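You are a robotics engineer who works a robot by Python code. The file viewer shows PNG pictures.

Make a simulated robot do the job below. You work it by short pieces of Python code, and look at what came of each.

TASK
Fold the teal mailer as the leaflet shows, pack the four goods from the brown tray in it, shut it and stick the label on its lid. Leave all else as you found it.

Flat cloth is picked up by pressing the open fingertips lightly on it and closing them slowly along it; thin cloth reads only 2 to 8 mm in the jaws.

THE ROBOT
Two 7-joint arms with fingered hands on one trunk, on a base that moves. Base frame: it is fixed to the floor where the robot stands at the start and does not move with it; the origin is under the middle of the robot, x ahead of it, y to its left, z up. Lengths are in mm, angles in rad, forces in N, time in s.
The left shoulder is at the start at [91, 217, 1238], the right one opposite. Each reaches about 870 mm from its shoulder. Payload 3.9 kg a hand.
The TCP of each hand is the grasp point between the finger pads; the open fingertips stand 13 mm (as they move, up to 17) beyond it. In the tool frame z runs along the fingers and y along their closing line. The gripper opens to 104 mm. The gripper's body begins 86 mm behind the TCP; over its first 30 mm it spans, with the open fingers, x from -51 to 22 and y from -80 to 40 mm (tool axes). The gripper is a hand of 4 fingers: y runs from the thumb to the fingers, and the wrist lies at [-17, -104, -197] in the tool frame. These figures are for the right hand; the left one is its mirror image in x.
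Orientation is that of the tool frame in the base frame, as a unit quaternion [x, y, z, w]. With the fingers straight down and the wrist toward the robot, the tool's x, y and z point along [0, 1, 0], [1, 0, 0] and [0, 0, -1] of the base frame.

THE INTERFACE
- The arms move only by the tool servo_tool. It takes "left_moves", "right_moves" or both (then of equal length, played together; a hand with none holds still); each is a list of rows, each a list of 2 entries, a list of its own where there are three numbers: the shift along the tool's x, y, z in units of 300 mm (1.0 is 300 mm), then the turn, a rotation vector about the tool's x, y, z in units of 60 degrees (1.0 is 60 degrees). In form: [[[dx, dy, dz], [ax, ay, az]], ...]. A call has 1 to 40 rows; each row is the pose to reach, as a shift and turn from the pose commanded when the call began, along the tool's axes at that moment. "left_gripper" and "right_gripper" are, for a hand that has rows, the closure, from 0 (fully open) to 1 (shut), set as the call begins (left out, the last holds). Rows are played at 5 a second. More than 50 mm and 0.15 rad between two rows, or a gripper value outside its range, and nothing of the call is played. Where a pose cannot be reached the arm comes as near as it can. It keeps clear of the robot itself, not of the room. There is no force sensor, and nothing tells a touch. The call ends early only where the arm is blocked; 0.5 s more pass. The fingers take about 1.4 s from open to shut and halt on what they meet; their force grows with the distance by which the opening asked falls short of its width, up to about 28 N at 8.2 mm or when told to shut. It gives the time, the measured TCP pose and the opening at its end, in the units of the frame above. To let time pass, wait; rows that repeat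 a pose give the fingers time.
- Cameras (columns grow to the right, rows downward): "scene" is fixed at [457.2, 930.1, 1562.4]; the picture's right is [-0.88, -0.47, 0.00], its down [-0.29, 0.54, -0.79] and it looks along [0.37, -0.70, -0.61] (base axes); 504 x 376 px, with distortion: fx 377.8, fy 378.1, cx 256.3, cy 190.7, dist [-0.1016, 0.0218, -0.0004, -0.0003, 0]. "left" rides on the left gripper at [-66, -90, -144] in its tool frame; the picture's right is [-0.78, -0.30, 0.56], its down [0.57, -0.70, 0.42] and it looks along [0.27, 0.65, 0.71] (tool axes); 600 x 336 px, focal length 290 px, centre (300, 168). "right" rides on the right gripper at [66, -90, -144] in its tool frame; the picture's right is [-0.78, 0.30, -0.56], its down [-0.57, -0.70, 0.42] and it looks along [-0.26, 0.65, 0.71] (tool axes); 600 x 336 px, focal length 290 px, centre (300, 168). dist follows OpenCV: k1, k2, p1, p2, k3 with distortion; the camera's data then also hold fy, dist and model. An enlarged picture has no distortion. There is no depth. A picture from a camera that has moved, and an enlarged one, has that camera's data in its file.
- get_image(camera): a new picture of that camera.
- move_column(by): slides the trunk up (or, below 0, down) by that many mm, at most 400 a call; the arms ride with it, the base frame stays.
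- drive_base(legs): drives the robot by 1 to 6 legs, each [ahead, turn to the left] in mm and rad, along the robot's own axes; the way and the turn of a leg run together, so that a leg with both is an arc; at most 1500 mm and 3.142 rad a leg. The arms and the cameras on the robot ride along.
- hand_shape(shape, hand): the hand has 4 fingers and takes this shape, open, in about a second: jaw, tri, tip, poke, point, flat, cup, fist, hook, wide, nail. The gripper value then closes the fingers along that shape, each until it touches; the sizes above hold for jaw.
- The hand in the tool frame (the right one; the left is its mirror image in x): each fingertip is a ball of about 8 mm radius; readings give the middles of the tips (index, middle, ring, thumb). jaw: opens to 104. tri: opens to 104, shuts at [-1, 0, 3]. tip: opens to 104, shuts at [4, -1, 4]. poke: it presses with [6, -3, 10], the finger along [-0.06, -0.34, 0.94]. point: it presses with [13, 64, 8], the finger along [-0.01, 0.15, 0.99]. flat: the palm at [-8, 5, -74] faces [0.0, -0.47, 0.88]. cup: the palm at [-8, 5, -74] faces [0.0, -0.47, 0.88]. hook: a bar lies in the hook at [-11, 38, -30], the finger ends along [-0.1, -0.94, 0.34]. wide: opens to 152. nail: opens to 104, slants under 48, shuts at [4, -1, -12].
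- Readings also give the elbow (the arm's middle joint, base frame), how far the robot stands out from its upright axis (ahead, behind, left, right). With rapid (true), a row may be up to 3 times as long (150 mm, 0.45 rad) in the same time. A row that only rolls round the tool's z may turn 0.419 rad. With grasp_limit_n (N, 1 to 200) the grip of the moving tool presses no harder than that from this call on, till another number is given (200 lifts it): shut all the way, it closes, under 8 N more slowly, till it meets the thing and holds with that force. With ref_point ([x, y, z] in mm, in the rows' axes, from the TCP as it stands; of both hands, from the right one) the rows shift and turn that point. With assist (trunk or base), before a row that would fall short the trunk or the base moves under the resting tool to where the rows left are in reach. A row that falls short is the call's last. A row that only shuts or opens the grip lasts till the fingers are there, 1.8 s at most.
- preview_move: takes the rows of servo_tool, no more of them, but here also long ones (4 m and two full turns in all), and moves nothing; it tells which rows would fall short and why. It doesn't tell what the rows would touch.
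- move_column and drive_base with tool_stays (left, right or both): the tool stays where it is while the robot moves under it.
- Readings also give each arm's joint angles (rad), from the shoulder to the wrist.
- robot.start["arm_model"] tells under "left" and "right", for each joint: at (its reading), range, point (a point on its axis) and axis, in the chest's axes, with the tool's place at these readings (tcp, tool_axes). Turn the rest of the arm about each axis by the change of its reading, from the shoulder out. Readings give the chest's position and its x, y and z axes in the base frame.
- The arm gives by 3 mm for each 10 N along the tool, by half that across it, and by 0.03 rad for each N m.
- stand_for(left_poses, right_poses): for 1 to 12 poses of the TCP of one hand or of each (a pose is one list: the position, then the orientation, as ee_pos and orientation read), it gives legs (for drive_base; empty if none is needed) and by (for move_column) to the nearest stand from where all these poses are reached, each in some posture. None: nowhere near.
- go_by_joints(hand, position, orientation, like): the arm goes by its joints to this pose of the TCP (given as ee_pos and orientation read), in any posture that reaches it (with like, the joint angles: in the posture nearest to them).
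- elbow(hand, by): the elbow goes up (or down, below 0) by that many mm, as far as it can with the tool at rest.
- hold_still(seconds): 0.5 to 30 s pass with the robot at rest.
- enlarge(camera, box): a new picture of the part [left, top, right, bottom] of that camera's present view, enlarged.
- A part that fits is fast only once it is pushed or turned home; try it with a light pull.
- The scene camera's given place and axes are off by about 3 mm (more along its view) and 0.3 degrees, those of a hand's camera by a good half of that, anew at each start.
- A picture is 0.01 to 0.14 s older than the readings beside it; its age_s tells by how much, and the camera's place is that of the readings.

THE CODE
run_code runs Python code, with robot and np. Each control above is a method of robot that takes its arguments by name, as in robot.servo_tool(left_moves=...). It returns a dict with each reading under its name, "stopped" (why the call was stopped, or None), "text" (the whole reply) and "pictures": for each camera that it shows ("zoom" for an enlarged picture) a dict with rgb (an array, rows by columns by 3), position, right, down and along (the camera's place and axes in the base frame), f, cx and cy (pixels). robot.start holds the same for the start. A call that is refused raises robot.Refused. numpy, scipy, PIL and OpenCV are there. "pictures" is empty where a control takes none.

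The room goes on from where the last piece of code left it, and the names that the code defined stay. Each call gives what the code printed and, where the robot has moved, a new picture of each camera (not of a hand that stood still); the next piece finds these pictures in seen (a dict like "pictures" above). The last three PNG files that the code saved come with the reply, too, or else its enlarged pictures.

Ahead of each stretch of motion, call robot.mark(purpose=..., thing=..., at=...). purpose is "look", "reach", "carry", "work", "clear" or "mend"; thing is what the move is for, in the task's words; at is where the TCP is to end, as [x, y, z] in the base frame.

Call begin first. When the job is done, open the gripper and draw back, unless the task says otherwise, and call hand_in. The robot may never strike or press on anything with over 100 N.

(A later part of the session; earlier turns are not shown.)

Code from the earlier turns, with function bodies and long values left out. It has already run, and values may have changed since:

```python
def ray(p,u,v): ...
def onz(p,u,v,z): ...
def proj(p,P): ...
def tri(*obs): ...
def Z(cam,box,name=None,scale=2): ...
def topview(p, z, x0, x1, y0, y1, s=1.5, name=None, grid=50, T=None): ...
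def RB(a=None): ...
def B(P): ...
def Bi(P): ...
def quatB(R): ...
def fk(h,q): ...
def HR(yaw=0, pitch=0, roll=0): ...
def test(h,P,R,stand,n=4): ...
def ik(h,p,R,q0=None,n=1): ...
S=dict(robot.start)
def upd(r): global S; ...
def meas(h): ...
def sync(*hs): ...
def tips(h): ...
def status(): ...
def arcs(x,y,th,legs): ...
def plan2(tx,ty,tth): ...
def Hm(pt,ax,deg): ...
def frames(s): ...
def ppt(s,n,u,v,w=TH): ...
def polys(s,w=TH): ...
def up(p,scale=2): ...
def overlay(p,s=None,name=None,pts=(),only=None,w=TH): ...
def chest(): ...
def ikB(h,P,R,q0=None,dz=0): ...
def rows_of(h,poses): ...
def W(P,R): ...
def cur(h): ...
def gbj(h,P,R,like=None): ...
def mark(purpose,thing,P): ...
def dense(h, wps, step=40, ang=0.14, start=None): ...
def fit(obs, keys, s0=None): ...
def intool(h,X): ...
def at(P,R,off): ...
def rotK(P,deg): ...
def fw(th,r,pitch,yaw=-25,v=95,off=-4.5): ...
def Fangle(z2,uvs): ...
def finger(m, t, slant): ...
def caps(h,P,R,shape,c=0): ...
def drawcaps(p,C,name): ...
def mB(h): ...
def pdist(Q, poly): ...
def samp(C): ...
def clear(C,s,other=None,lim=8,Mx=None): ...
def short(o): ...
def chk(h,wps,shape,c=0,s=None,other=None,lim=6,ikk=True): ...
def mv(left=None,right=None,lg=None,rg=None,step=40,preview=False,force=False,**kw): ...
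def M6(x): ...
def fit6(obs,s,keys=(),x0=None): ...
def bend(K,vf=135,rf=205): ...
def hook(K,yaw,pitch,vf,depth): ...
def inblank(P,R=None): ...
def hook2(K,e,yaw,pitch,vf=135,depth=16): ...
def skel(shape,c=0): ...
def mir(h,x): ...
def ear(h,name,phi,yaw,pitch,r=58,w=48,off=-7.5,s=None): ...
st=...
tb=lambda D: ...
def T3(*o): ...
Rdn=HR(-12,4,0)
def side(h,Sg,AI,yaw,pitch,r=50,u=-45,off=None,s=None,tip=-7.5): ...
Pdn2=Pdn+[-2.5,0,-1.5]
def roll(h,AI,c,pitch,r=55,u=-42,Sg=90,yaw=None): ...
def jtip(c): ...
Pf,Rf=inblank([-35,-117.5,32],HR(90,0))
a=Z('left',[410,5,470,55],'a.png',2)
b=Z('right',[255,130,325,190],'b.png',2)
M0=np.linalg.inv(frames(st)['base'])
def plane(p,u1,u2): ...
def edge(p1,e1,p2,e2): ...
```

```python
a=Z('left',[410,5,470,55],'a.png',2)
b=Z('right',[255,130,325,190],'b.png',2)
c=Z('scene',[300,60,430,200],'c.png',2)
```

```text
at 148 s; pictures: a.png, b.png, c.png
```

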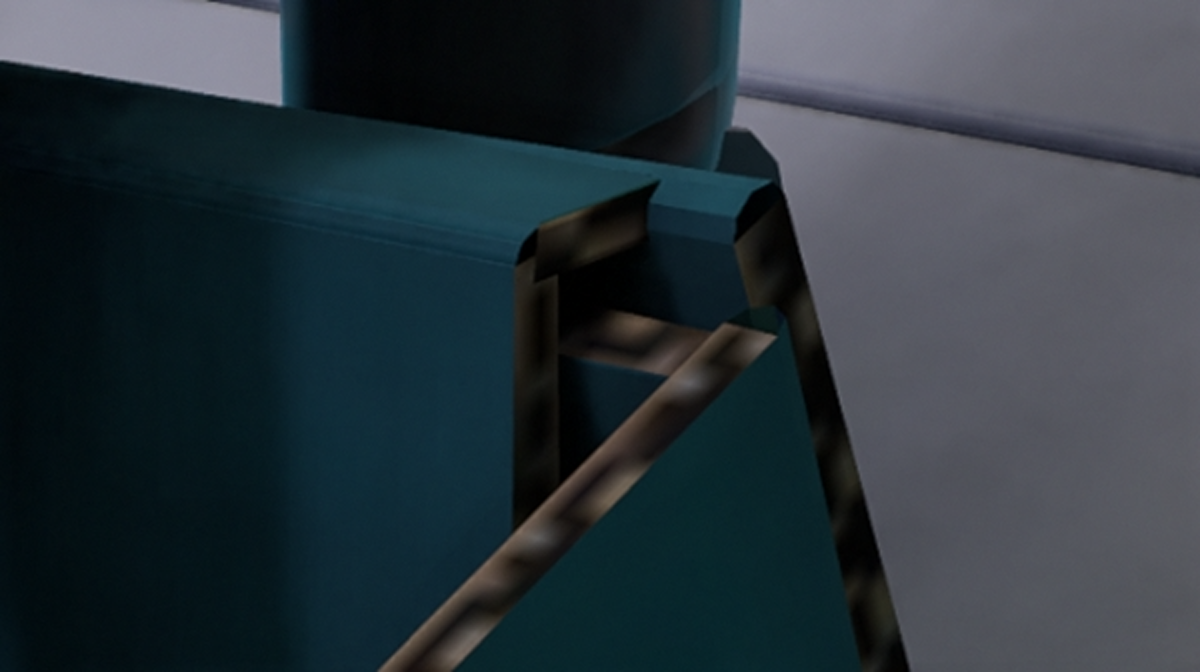

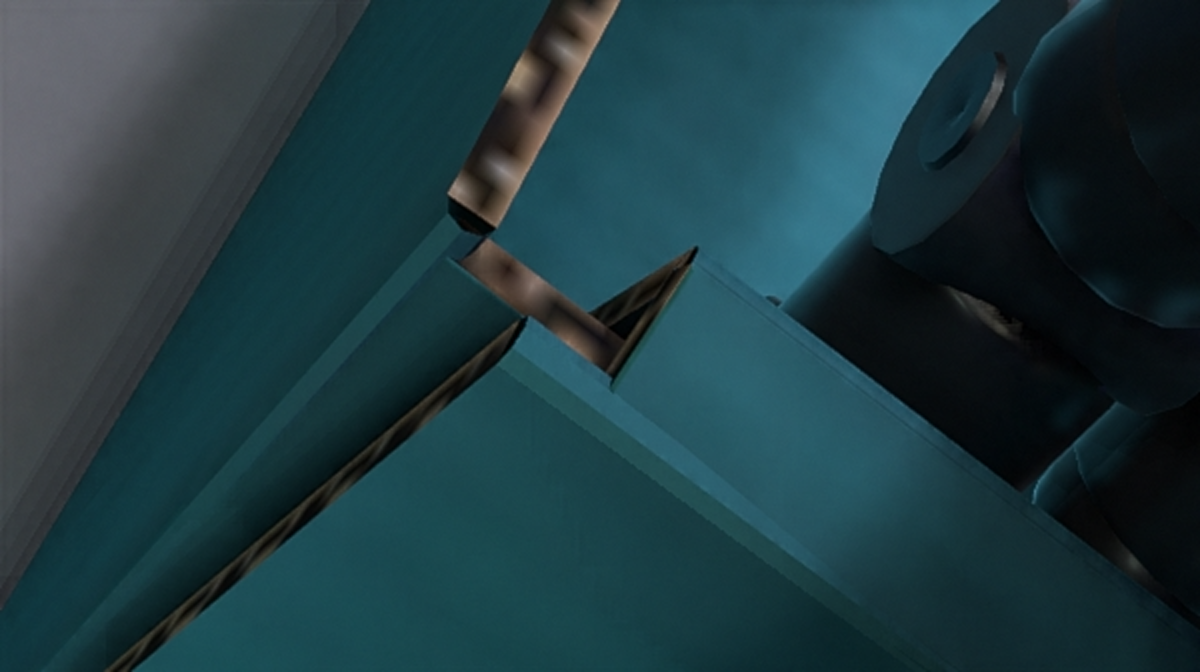

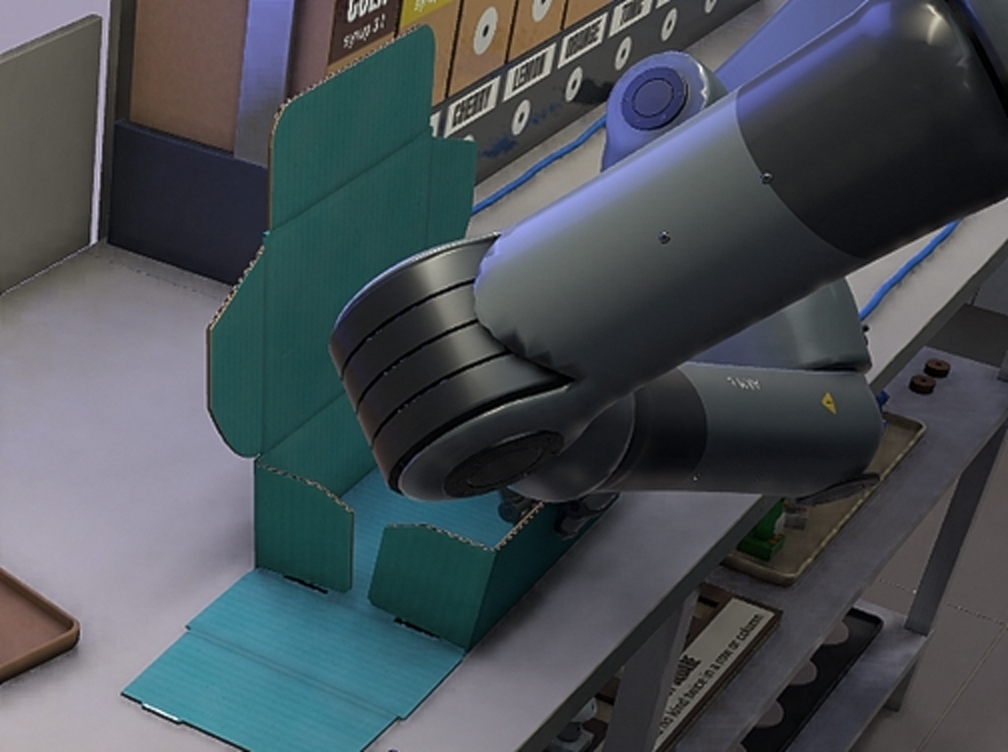

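```python
d=Z('right',[350,40,600,200],'a.png',2)
e=Z('left',[200,0,400,112],'b.png',2)
obs=[(c,(122,692),'IL',(71,287.5)),(c,(186,627),'SL',(78,203)),(c,(404,718),'SL',(-78,203)),(c,(466,655),'SL',(-78,121.5)),
(c,(256,458),'K',(157.5,118)),(c,(352,512),'KL',(140,190.5)),(c,(385,527),'FL',(-140,190.5)),(c,(495,549),'F',(-157.5,118,0)),(c,(264,234),'LID',(306,110.5)),(c,(477,141),'WR',(275,-181.5))]
s2=fit(obs,['du','dv','da','F','K','KL','FL','LID'])
```

```text
{'du': -14.5, 'dv': 14.6, 'da': 1.5, 'F': 88.2, 'K': 82.1, 'KL': 85.2, 'FL': 91.7, 'LID': 1.1} res [0.6 1.6 0.8 0.5 1.8 0.5 0.9 0.1 1.5 0.3]
at 148 s; pictures: a.png, b.png
```

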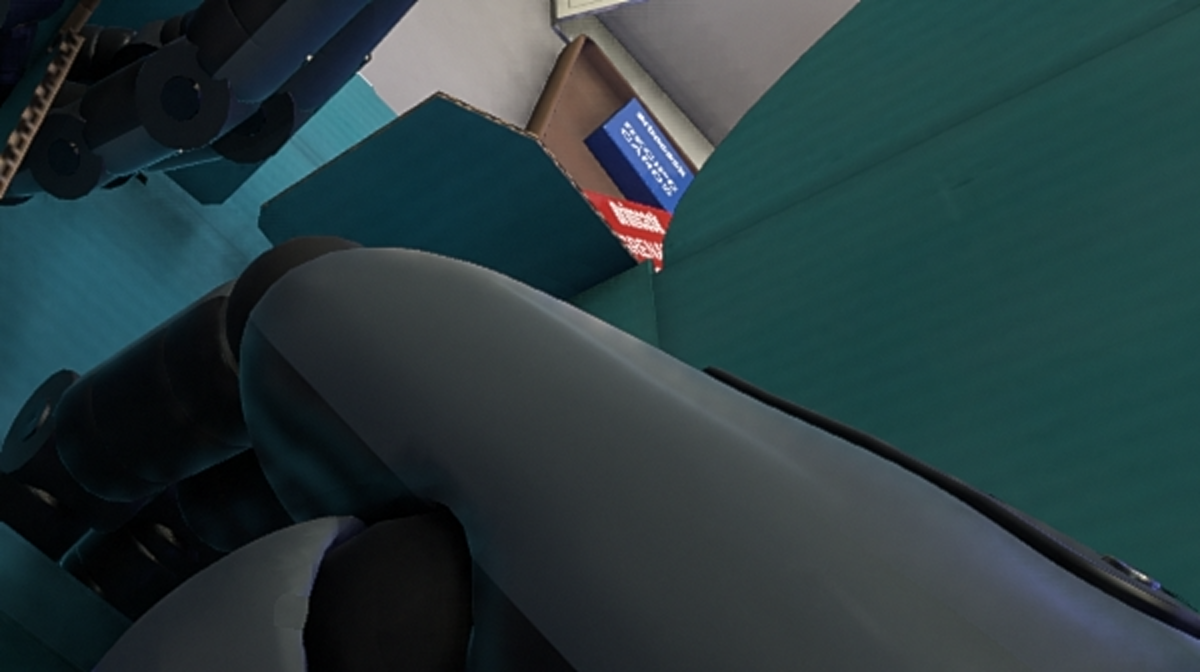

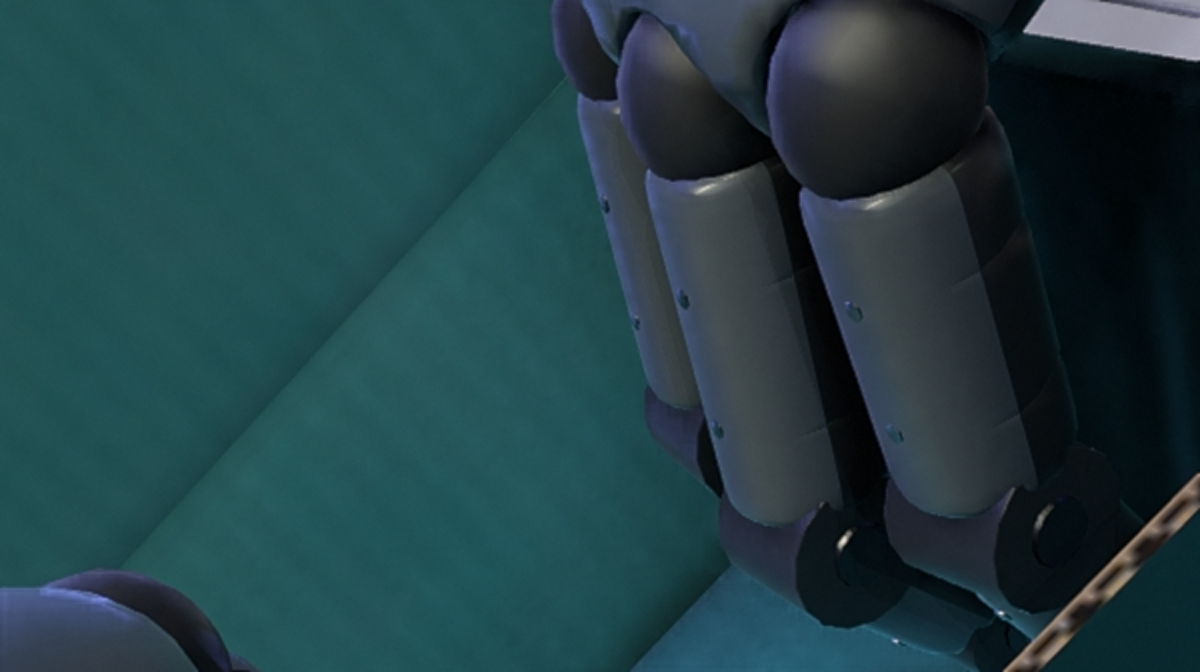

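```python
st.update({k:float(s2[k]) for k in ['du','dv','da','F','K','KL','FL','LID']})
Pf2=Pf+[0,-6,-2]
mv(right=[(Pf2,Rf,2),(Pf2,Rf,1)],rg=1)
status(); print(S['right_fingertips'])
a=Z('left',[410,5,470,55],'a.png',2)
b=Z('right',[255,130,325,190],'b.png',2)
```

```text
t 148.7 stopped None base [261.2, -110.6, -0.226] chest [-447.79   57.92  510.6 ]
left jaw w 0.1 tcp [-92.78  23.47  49.7 ] meas-cmd [-1.77 -4.2   0.99] [-0.3  -0.14 -0.09] q [ 0.77  0.62 -1.82  2.03 -0.15 -1.38  1.87] elb [-168.  401.  335.]
   tips [[-86.8, 14.3, 47.2], [-84.8, 33.0, 46.6], [-86.2, 51.7, 50.3], [-99.4, 24.2, 47.8]]
right jaw w 26.5 tcp [ -44.64 -103.76   32.  ] meas-cmd [-0.66  3.89  2.  ] [ 0.27 -0.31  0.34] q [ 0.97  1.17 -1.82  1.66 -0.7   0.47  1.35] elb [-198. -395.  460.]
   tips [[-54.8, -79.5, 28.1], [-34.9, -79.4, 28.7], [-13.1, -79.2, 31.9], [-45.1, -113.0, 31.9]]
[[9.2, 24.6, 4.0], [-10.7, 23.9, 3.5], [-32.5, 23.3, 0.4], [0.8, -9.2, 0.1]]
at 149 s; pictures: scene, right, a.png, b.png
```

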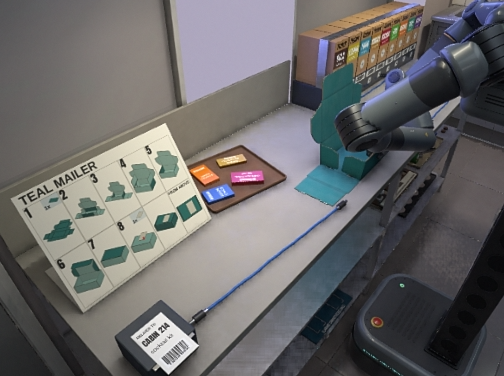

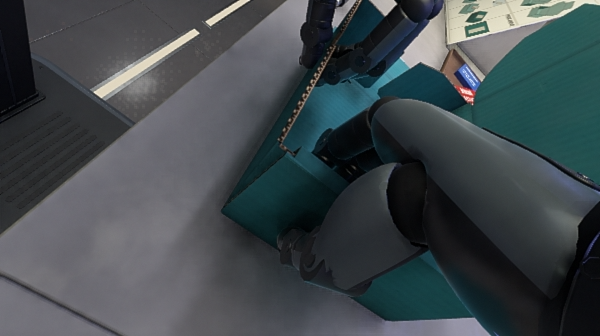

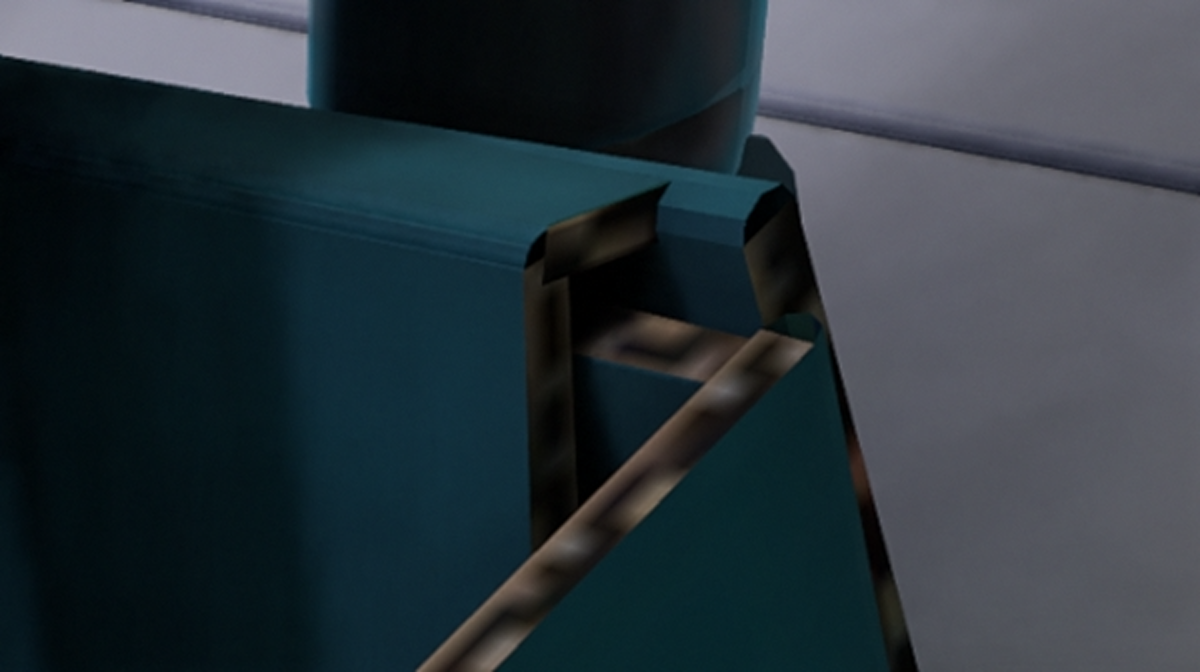

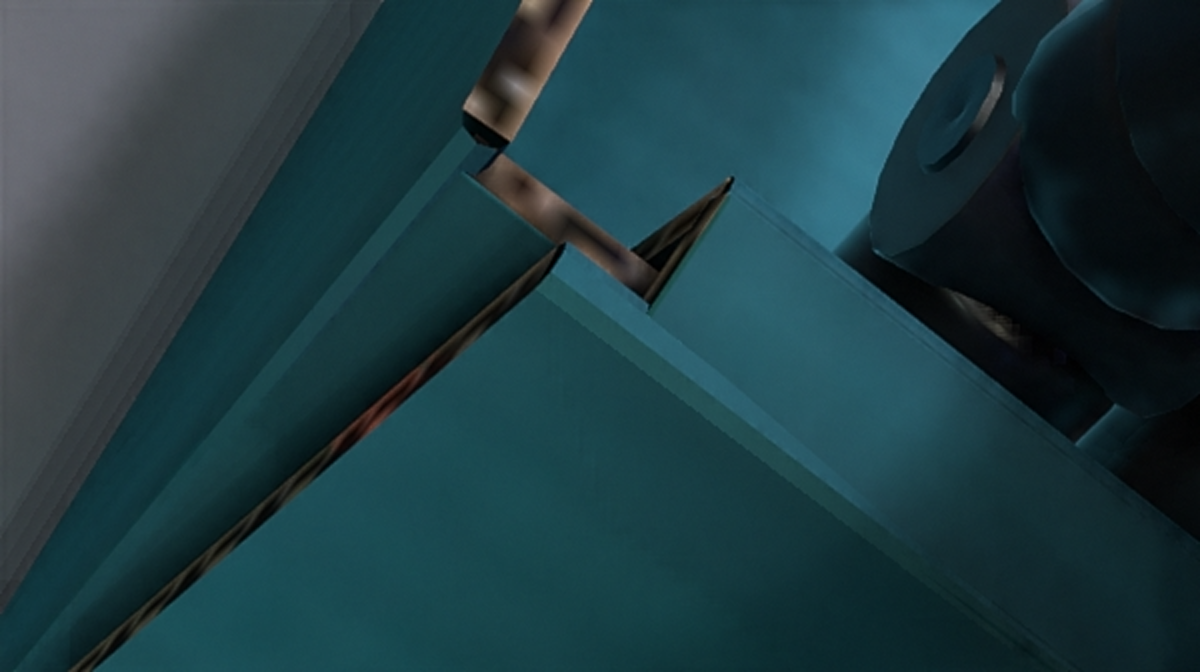

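```python
st.update(AR=63,IR=95,du=-14,dv=14.5,da=1.8)
oth=caps('left',*cur('left'),'jaw',1)
def palm_pose(h,wth,c=.7,pitch=18,rl=15,u=-30,vth=-130.5):
    g=1 if h=='right' else -1
    P,R=inblank([u,g*vth,wth],HR(g*90,pitch,g*rl)); return at(P,R,mir(h,jtip(c)[1])),R
for wth in (30,22,18,15,12,9):
    wp=palm_pose('right',wth); Mi=np.linalg.inv(frames(st)['base'])
    print(wth,[ (Mi@np.r_[wp[0]+wp[1]@np.array(t),1])[:3].round().tolist() for t in ([9,23,4],[-11,23,4],[-32,23,0])],end=' ')
    chk('right',[wp],'jaw',.7,st,oth,lim=7)
a=Z('right',[240,0,380,100],'a.png',2)
b=Z('left',[250,0,450,60],'b.png',2)
```

```text
30 [[-35.0, -86.0, 45.0], [-16.0, -86.0, 40.0], [5.0, -87.0, 38.0]] 0 [-38. -96.  40.] ik0.0 q[0.8, 1.0, -1.7, 1.4, -0.3, 0.9, 1.2] f22|IR:0.1 t2|SR:0.3 f12|IR:1.9 f02|IR:3.5 t2|FR:3.8 f21|IR:6.1 f20|AR:6.9 f20|IR:6.9
22 [[-35.0, -86.0, 37.0], [-16.0, -86.0, 32.0], [5.0, -87.0, 30.0]] 0 [-38. -96.  32.] ik0.0 q[0.8, 1.0, -1.7, 1.3, -0.3, 0.9, 1.2] f22|IR:-2.9 f12|IR:-1.1 t2|SR:0.3 f02|IR:0.5 f20|AR:1.4 f20|IR:1.4 f21|IR:3.1 t2|FR:3.8 f11|IR:4.8 f10|AR:5.5 f10|IR:5.5 f01|IR:6.4
18 [[-35.0, -86.0, 33.0], [-16.0, -86.0, 28.0], [5.0, -87.0, 26.0]] 0 [-38. -96.  28.] ik0.0 q[0.8, 1.0, -1.7, 1.3, -0.3, 0.9, 1.2] f22|IR:-4.4 f12|IR:-2.6 f20|AR:-1.0 f20|IR:-1.0 f02|IR:-1.0 t2|SR:0.3 f21|IR:1.6 f11|IR:3.3 f10|AR:3.6 f10|IR:3.6 palm|AR:3.7 palm|IR:3.7 t2|FR:3.8 f01|IR:4.9 f20|SR:5.0 palm|SR:5.3 f20|KR:5.5 f00|AR:6.1 f00|IR:6.1
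15 [[-35.0, -86.0, 30.0], [-16.0, -86.0, 25.0], [5.0, -87.0, 23.0]] 0 [-38. -96.  25.] ik0.0 q[0.8, 1.0, -1.7, 1.3, -0.3, 0.9, 1.1] f22|IR:-5.5 f12|IR:-3.7 f20|AR:-3.3 f20|IR:-3.3 f02|IR:-2.1 t2|SR:0.3 f21|IR:0.4 palm|AR:1.0 palm|IR:1.0 f10|AR:1.8 f10|IR:1.8 f11|IR:2.2 palm|SR:2.3 f20|SR:2.8 f20|KR:3.3 t2|FR:3.8 f01|IR:3.8 f00|AR:4.3 f00|IR:4.3 palm|KR:6.6 t2|table:6.9
12 [[-35.0, -86.0, 27.0], [-16.0, -86.0, 22.0], [5.0, -87.0, 20.0]] 0 [-38. -96.  22.] ik0.0 q[0.8, 1.0, -1.7, 1.3, -0.3, 0.9, 1.1] f22|IR:-6.6 f20|AR:-5.4 f20|IR:-5.4 f12|IR:-4.8 f02|IR:-3.2 palm|AR:-1.7 palm|IR:-1.7 palm|SR:-0.7 f21|IR:-0.7 t2|SR:0.3 f10|AR:0.4 f10|IR:0.4 f20|SR:1.0 f11|IR:1.1 f20|KR:1.4 f00|AR:2.3 f00|IR:2.3 f01|IR:2.7 t2|FR:3.8 palm|KR:3.9 t2|table:3.9 t2|base:5.1 f10|SR:6.8
9 [[-35.0, -86.0, 24.0], [-16.0, -86.0, 19.0], [5.0, -87.0, 17.0]] 0 [-38. -96.  19.] ik0.0 q[0.8, 1.0, -1.7, 1.3, -0.3, 0.9, 1.1] f22|IR:-7.7 f20|IR:-6.7 f20|AR:-6.6 f12|IR:-6.0 palm|AR:-4.4 f02|IR:-4.4 palm|IR:-4.1 palm|SR:-3.7 f21|IR:-1.8 f10|AR:-1.3 f10|IR:-1.3 f20|SR:-1.1 f20|KR:-0.7 f11|IR:-0.1 t2|SR:0.3 f00|AR:0.7 f00|IR:0.7 t2|table:0.9 palm|KR:1.2 f01|IR:1.6 t2|base:3.0 t2|FR:3.8 f10|SR:5.1
at 149 s; pictures: a.png, b.png
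```

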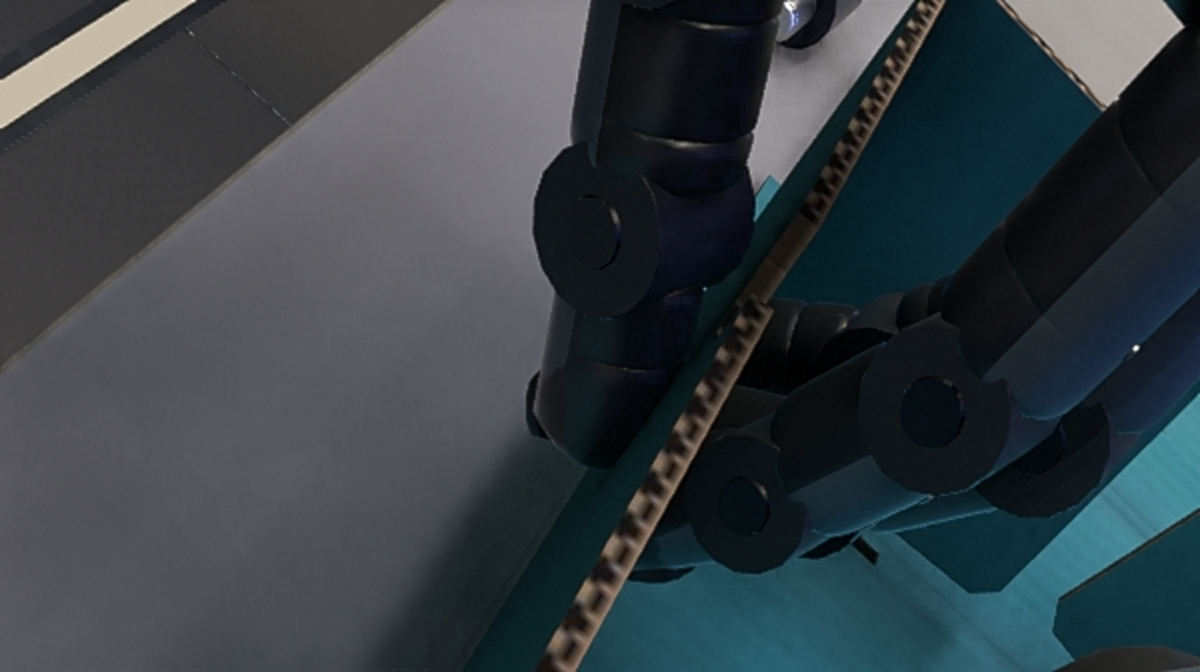

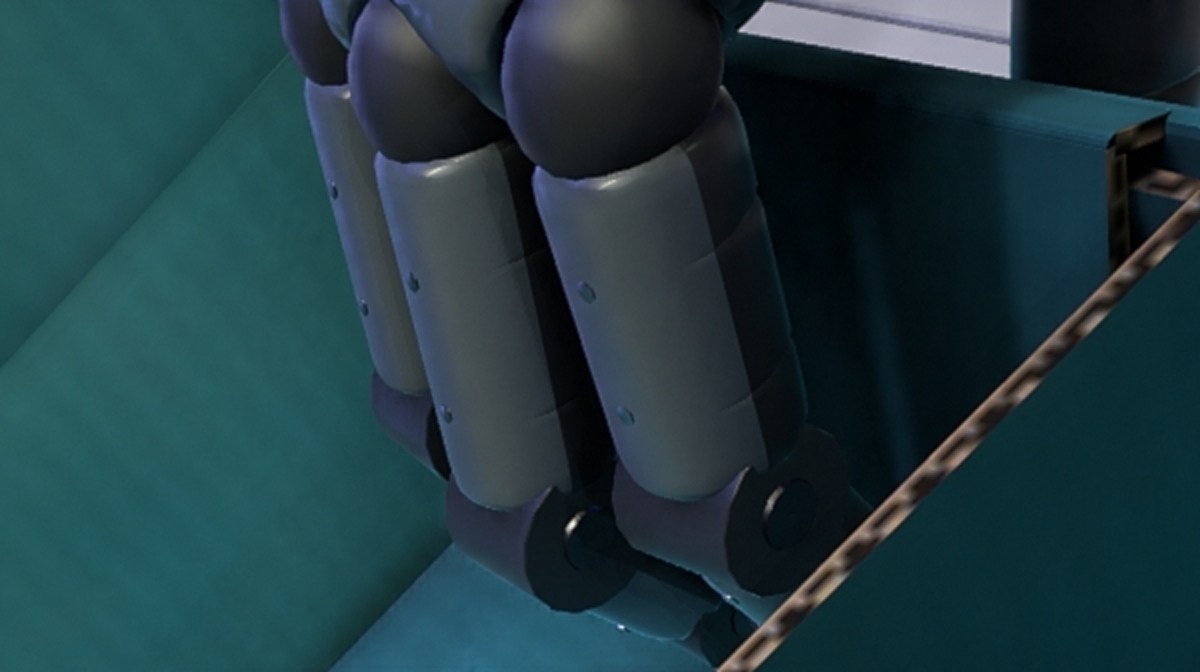

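```python
def rep(wp,c,s):
    Mi=np.linalg.inv(frames(s)['base']); ti,tt=jtip(c)
    ridge=ppt(s,'IR',20,-209.5,0); 
    print('thumb',(Mi@np.r_[wp[0]+wp[1]@tt,1])[:3].round(),'ring',(Mi@np.r_[wp[0]+wp[1]@[-32,ti[1],0],1])[:3].round(),'ridge(tool)',(wp[1].T@(ridge-wp[0])).round(),end=' ')
    chk('right',[wp],'jaw',c,s,oth,lim=5)
for rl in (18,24):
  for p,c,s_ in ((17,.66,st),(6,.9,dict(st,AR=88,IR=91))):
    for wth in (21,17,13):
        rep(palm_pose('right',wth,c,p,rl,u=-36),c,s_)
```

```text
thumb [ -36. -130.   21.] ring [ -0. -83.  28.] ridge(tool) [-33.  13. -68.] 0 [-43. -94.  31.] ik0.0 q[0.8, 1.0, -1.7, 1.3, -0.3, 0.9, 1.2] f22|IR:0.1 t2|SR:0.3 f20|AR:1.7 f20|IR:1.7 f12|IR:2.3 palm|AR:3.0 palm|IR:3.0 t2|FR:3.8 f02|IR:4.2
thumb [ -36. -130.   17.] ring [ -0. -83.  24.] ridge(tool) [-32.  15. -72.] 0 [-43. -94.  27.] ik0.0 q[0.8, 1.0, -1.7, 1.3, -0.3, 0.9, 1.2] f22|IR:-1.4 f20|AR:-1.1 f20|IR:-1.1 palm|AR:-0.9 palm|IR:-0.9 t2|SR:0.3 f12|IR:0.8 palm|SR:1.7 f02|IR:2.7 t2|FR:3.8 f21|IR:4.3
thumb [ -36. -130.   13.] ring [ -0. -83.  20.] ridge(tool) [-31.  16. -75.] 0 [-43. -94.  23.] ik0.0 q[0.8, 1.0, -1.7, 1.3, -0.3, 0.9, 1.2] palm|AR:-4.7 palm|IR:-4.7 f20|AR:-3.7 f20|IR:-3.7 f22|IR:-2.9 palm|SR:-2.3 f12|IR:-0.7 t2|SR:0.3 f02|IR:1.2 palm|KR:2.0 f20|SR:2.3 f21|IR:2.8 f20|KR:3.0 f10|AR:3.1 f10|IR:3.1 t2|FR:3.8 f11|IR:4.9
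thumb [ -36. -130.   21.] ring [  -4. -105.   17.] ridge(tool) [-34.  12. -71.] 0 [ -45. -104.   25.] ik0.0 q[0.9, 1.0, -1.8, 1.4, -0.5, 0.8, 1.4] t2|SR:0.1 f22|IR:0.3 palm|AR:0.5 palm|IR:0.5 f12|IR:0.7 f02|IR:0.7 f20|AR:1.0 f20|IR:1.0 palm|SR:2.6 t2|FR:3.6 f10|AR:4.2 f10|IR:4.2 f22|FR:4.4 f02|FR:4.7 f12|FR:4.8
thumb [ -36. -130.   17.] ring [  -4. -105.   13.] ridge(tool) [-33.  12. -75.] 0 [ -45. -104.   21.] ik0.0 q[0.9, 1.0, -1.8, 1.3, -0.5, 0.8, 1.4] palm|AR:-3.4 palm|IR:-3.4 palm|SR:-0.9 f20|AR:-0.2 f20|IR:-0.2 t2|SR:0.1 f22|IR:0.2 f02|IR:0.6 f12|IR:0.7 palm|KR:1.8 f22|base:2.8 f10|AR:3.3 f10|IR:3.3 t2|FR:3.6 f20|KR:4.0 f22|FR:4.4 f02|FR:4.7 f12|FR:4.8 f00|AR:4.8 f00|IR:4.8
thumb [ -36. -130.   13.] ring [  -4. -105.    9.] ridge(tool) [-32.  13. -79.] 0 [ -45. -104.   17.] ik0.0 q[0.9, 1.0, -1.8, 1.3, -0.5, 0.8, 1.4] palm|AR:-7.4 palm|IR:-7.4 palm|SR:-4.1 f20|AR:-2.2 f20|IR:-2.2 palm|KR:-1.9 f22|base:-1.2 t2|SR:0.1 f22|IR:0.1 f12|IR:0.6 f02|IR:0.6 f12|base:1.1 f22|table:1.7 f20|KR:2.3 f10|AR:2.8 f10|IR:2.8 f00|AR:3.5 f00|IR:3.5 t2|FR:3.6 f12|table:4.0 f20|SR:4.1 f22|FR:4.4 f02|FR:4.7 f12|FR:4.8 t2|table:4.8
thumb [ -36. -130.   21.] ring [  0. -83.  24.] ridge(tool) [-25.  14. -71.] 0 [-42. -94.  31.] ik0.0 q[0.8, 0.9, -1.7, 1.2, -0.3, 1.0, 1.3] palm|AR:-3.6 palm|IR:-3.6 f20|AR:-2.4 f20|IR:-2.4 f22|IR:-1.3 palm|SR:-1.1 t2|SR:0.3 palm|KR:0.6 f12|IR:1.7 f20|KR:2.6 f20|SR:3.3 t2|FR:3.8 f21|IR:4.1 f02|IR:4.3
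thumb [ -36. -130.   17.] ring [  0. -83.  20.] ridge(tool) [-23.  15. -75.] 0 [-42. -94.  27.] ik0.0 q[0.8, 0.9, -1.7, 1.2, -0.3, 1.0, 1.3] palm|AR:-7.3 palm|IR:-7.3 f20|AR:-5.7 f20|IR:-5.7 palm|SR:-5.1 palm|KR:-3.2 f22|IR:-2.8 f20|KR:-0.2 f12|IR:0.2 t2|SR:0.3 f20|SR:0.6 f21|IR:2.6 f02|IR:2.8 f10|AR:2.9 f10|IR:2.9 t2|FR:3.8
thumb [ -36. -130.   13.] ring [  0. -83.  16.] ridge(tool) [-21.  16. -78.] 0 [-42. -94.  23.] ik0.0 q[0.8, 0.9, -1.7, 1.2, -0.3, 1.0, 1.3] palm|AR:-10.9 palm|IR:-10.7 palm|SR:-9.0 f20|IR:-7.7 f20|AR:-7.5 palm|KR:-6.9 f22|IR:-4.3 f20|KR:-3.3 f12|IR:-1.3 f20|SR:-1.2 t2|SR:0.3 f10|AR:0.9 f10|IR:0.9 f21|IR:1.1 f02|IR:1.4 t2|FR:3.8 f11|IR:4.0 f00|AR:4.7 f00|IR:4.7 t2|table:5.0
thumb [ -36. -130.   21.] ring [  -4. -105.   13.] ridge(tool) [-26.  12. -74.] 0 [ -44. -104.   25.] ik0.0 q[1.0, 0.9, -1.8, 1.3, -0.5, 1.0, 1.4] palm|AR:-6.0 palm|IR:-6.0 palm|SR:-3.0 palm|KR:-2.9 f20|AR:-1.5 f20|IR:-1.5 t2|SR:0.1 f22|IR:0.2 f12|IR:0.7 f02|IR:0.7 f20|KR:2.4 f10|AR:3.3 f10|IR:3.3 f22|base:3.6 t2|FR:3.6 f22|FR:4.4 f20|SR:4.5 f02|FR:4.7 f12|FR:4.8
thumb [ -36. -130.   17.] ring [  -4. -105.    9.] ridge(tool) [-24.  13. -78.] 0 [ -44. -104.   21.] ik0.0 q[1.0, 0.9, -1.8, 1.2, -0.5, 1.0, 1.4] palm|AR:-9.9 palm|IR:-9.9 palm|SR:-6.7 palm|KR:-6.5 f20|AR:-2.7 f20|IR:-2.7 f22|base:-0.4 t2|SR:0.1 f22|IR:0.1 f20|KR:0.3 f12|IR:0.6 f02|IR:0.7 f22|table:2.5 f10|AR:2.8 f10|IR:2.8 t2|FR:3.6 f20|SR:3.7 f12|base:3.9 f00|AR:4.2 f00|IR:4.2 f22|FR:4.4 f02|FR:4.7 f12|FR:4.8
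thumb [ -36. -130.   13.] ring [  -4. -105.    5.] ridge(tool) [-23.  13. -82.] 0 [ -44. -104.   17.] ik0.0 q[0.9, 0.9, -1.8, 1.2, -0.5, 1.0, 1.4] palm|AR:-13.5 palm|IR:-13.5 palm|SR:-10.4 palm|KR:-9.8 f22|base:-4.4 f20|IR:-2.8 f20|AR:-2.2 f22|table:-1.5 f20|KR:-0.7 f12|base:-0.1 t2|SR:0.1 f22|IR:0.1 f12|IR:0.6 f02|IR:0.6 f10|AR:2.2 f10|IR:2.2 f12|table:2.8 f00|AR:3.2 f00|IR:3.2 t2|FR:3.6 f20|SR:3.7 f22|FR:4.4 f02|FR:4.7 f12|FR:4.8 t2|table:4.8
at 149 s; pictures: none, as the robot has not moved
```

```python
wps=[palm_pose('right',30,.66,8,7,u=-33),palm_pose('right',27,.66,17,20,u=-36),palm_pose('right',17,.66,17,20,u=-36)+(2,)]
mark('mend','right inner wall of the mailer',wps[-1][0])
Pdn3=Pdn2+[2.5,-1.5,0]
mv(right=wps,left=[(Pdn3,Rdn,2)],rg=.66)
status(); print(S['right_fingertips'])
a=Z('left',[330,0,470,78],'a.png',2)
b=Z('right',[150,60,400,260],'b.png',2)
```

```text
TEXT ["left joints allow a turn about the tool's z of: [4.014, -1.047]"]
t 150.4 stopped None base [261.2, -110.6, -0.226] chest [-449.06   57.65  511.2 ]
left jaw w 0.1 tcp [-89.72  24.95  51.1 ] meas-cmd [-1.21 -1.23  2.39] [-0.06 -0.22  0.08] q [ 0.77  0.62 -1.82  2.03 -0.15 -1.38  1.86] elb [-162.  394.  335.]
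   tips [[-83.7, 15.8, 48.6], [-82.8, 34.8, 49.1], [-83.5, 53.8, 51.8], [-96.3, 25.6, 49.2]]
right jaw w 33.0 tcp [-44.97 -96.98  29.  ] meas-cmd [-1.93 -3.3   2.17] [-0.45 -0.42  0.15] q [ 0.83  0.99 -1.7   1.28 -0.35  0.95  1.24] elb [-195. -372.  406.]
   tips [[-53.6, -72.1, 34.9], [-34.1, -69.9, 28.7], [-13.3, -69.4, 26.0], [-46.6, -112.6, 24.9]]
[[9.4, 24.9, 4.3], [-11.1, 26.7, 4.1], [-31.6, 27.8, -0.2], [0.6, -16.2, 0.0]]
at 150 s; pictures: scene, right, a.png, b.png
```

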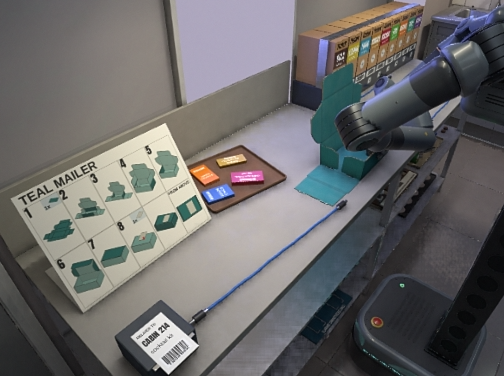

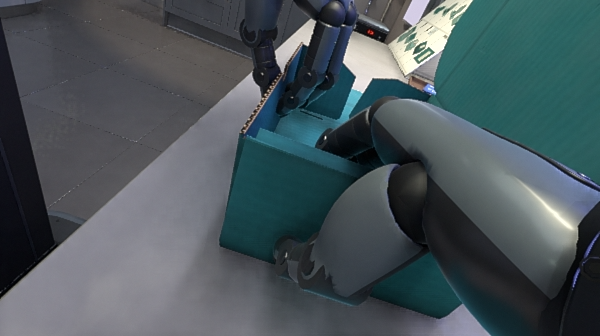

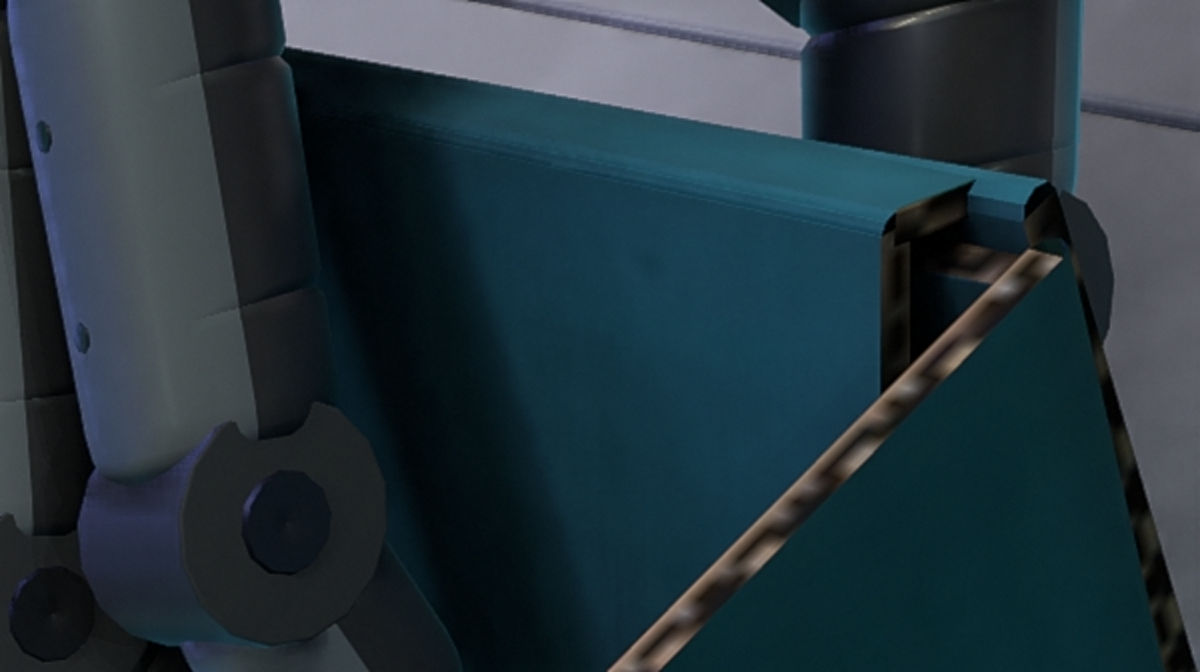

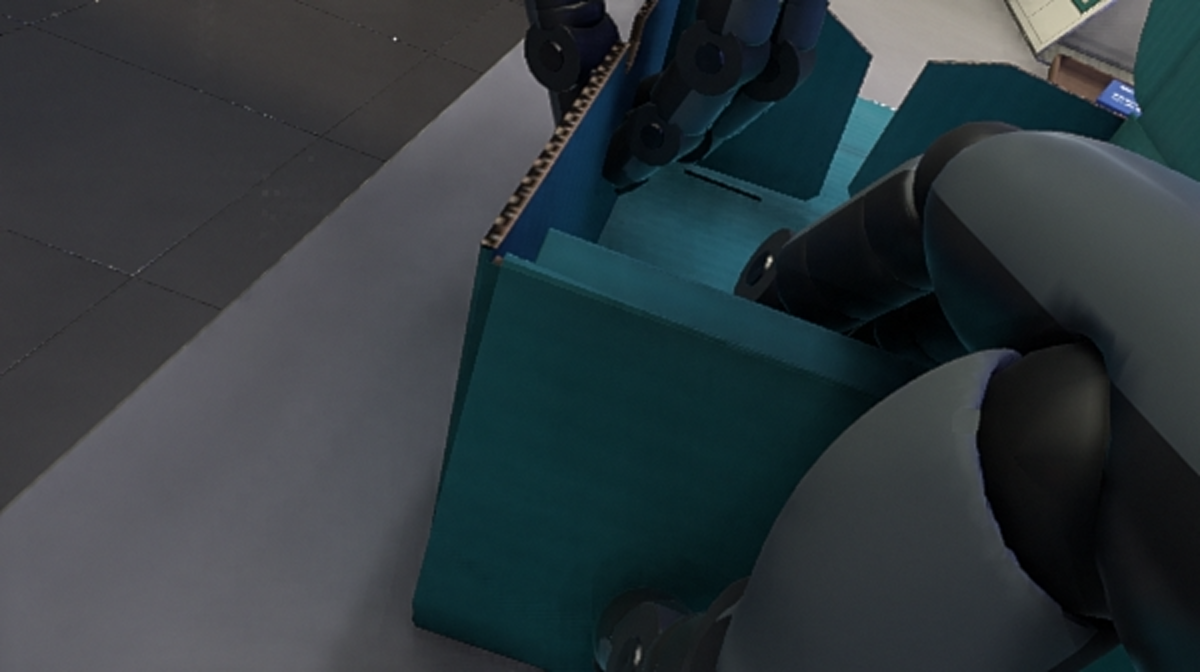

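```python
P0,R0_=cur('right')
mv(right=[(P0+[0,-3,-9],R0_,3)])
status(); print(S['right_fingertips'])
a=Z('left',[330,0,470,78],'a.png',2)
b=Z('right',[150,60,400,260],'b.png',2)
```

```text
t 151.5 stopped None base [261.1, -110.6, -0.226] chest [-449.41   58.8   511.3 ]
left jaw w 0.1 tcp [-90.69  25.66  50.1 ] meas-cmd [-2.18 -0.52  1.39] [ 0.02 -0.3   0.18] q [ 0.77  0.62 -1.82  2.03 -0.15 -1.37  1.86] elb [-162.  394.  335.]
   tips [[-84.6, 16.5, 47.6], [-83.8, 35.6, 48.2], [-84.5, 54.5, 50.9], [-97.3, 26.3, 48.2]]
right jaw w 31.4 tcp [-42.13 -99.24  23.  ] meas-cmd [ 0.9  -2.56  5.17] [-0.33 -1.26  0.37] q [ 0.81  0.98 -1.7   1.26 -0.35  0.95  1.21] elb [-193. -369.  400.]
   tips [[-51.0, -74.4, 28.9], [-31.5, -73.2, 22.0], [-10.7, -72.2, 19.7], [-44.7, -111.8, 20.4]]
[[9.4, 24.9, 4.3], [-11.3, 25.4, 4.7], [-31.7, 26.9, 0.4], [2.0, -12.9, -0.3]]
at 152 s; pictures: scene, right, a.png, b.png
```

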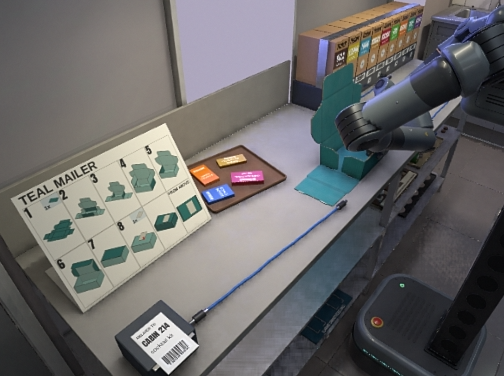

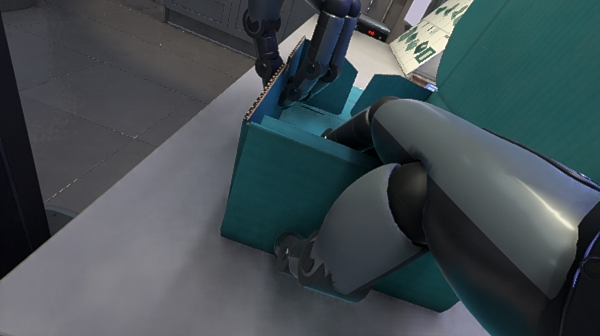

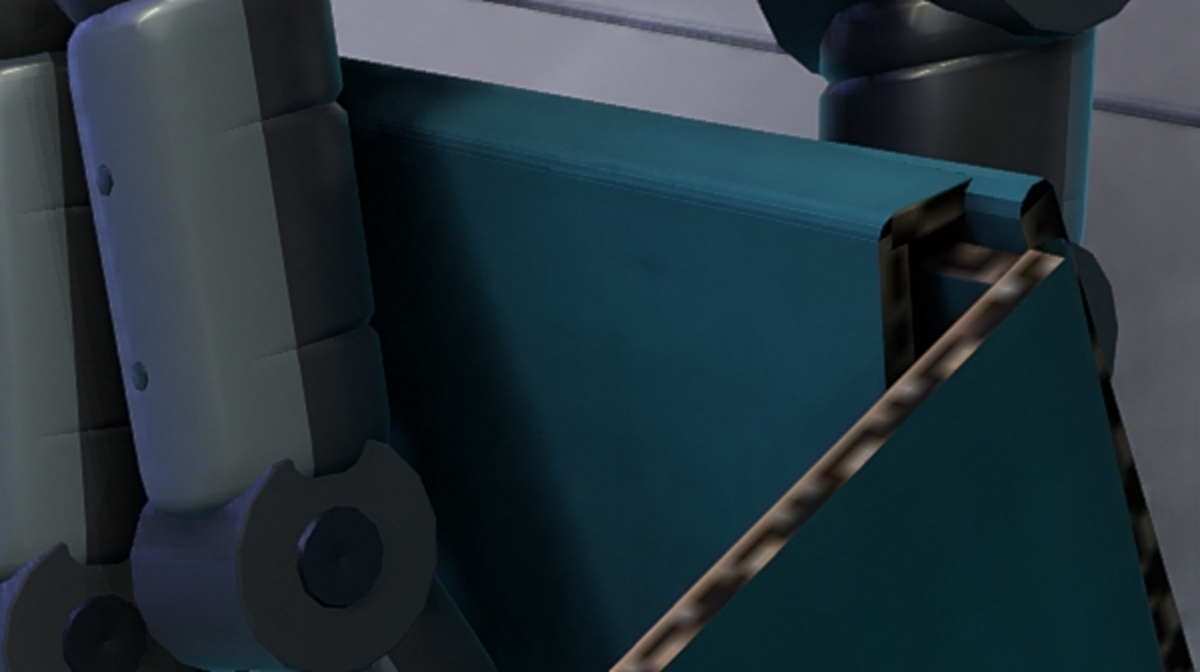

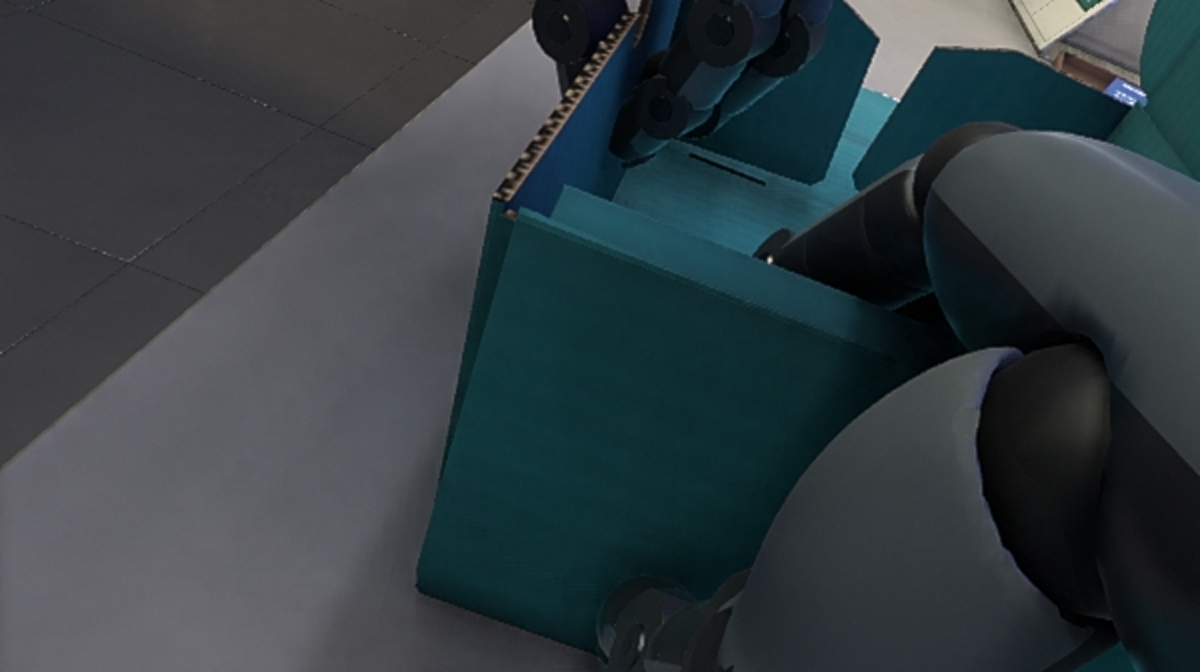

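```python
P0,R0_=cur('right')
mv(right=[(P0+[0,0,-8],R0_,3)])
status(); print(S['right_fingertips'])
a=Z('left',[330,0,470,78],'a.png',2)
b=Z('right',[150,60,400,260],'b.png',2)
```

```text
t 152.4 stopped None base [261.1, -110.6, -0.226] chest [-450.97   57.96  511.3 ]
left jaw w 0.1 tcp [-90.47  26.53  49.8 ] meas-cmd [-1.96  0.35  1.09] [-0.06 -0.38  0.18] q [ 0.77  0.62 -1.82  2.03 -0.15 -1.37  1.86] elb [-162.  394.  335.]
   tips [[-84.4, 17.4, 47.3], [-84.0, 35.9, 46.5], [-84.3, 55.4, 50.5], [-96.7, 27.6, 46.4]]
right jaw w 29.2 tcp [-41.21 -99.24  19.  ] meas-cmd [ 1.82 -2.56  9.17] [-0.2  -2.56  0.41] q [ 0.81  0.97 -1.69  1.25 -0.35  0.94  1.19] elb [-195. -370.  400.]
   tips [[-50.0, -75.5, 24.8], [-30.6, -73.2, 18.3], [-8.9, -71.4, 17.6], [-42.7, -112.1, 14.5]]
[[9.3, 23.9, 3.9], [-11.3, 25.4, 4.7], [-32.2, 28.0, -0.6], [0.5, -13.7, 1.0]]
at 153 s; pictures: scene, right, a.png, b.png
```

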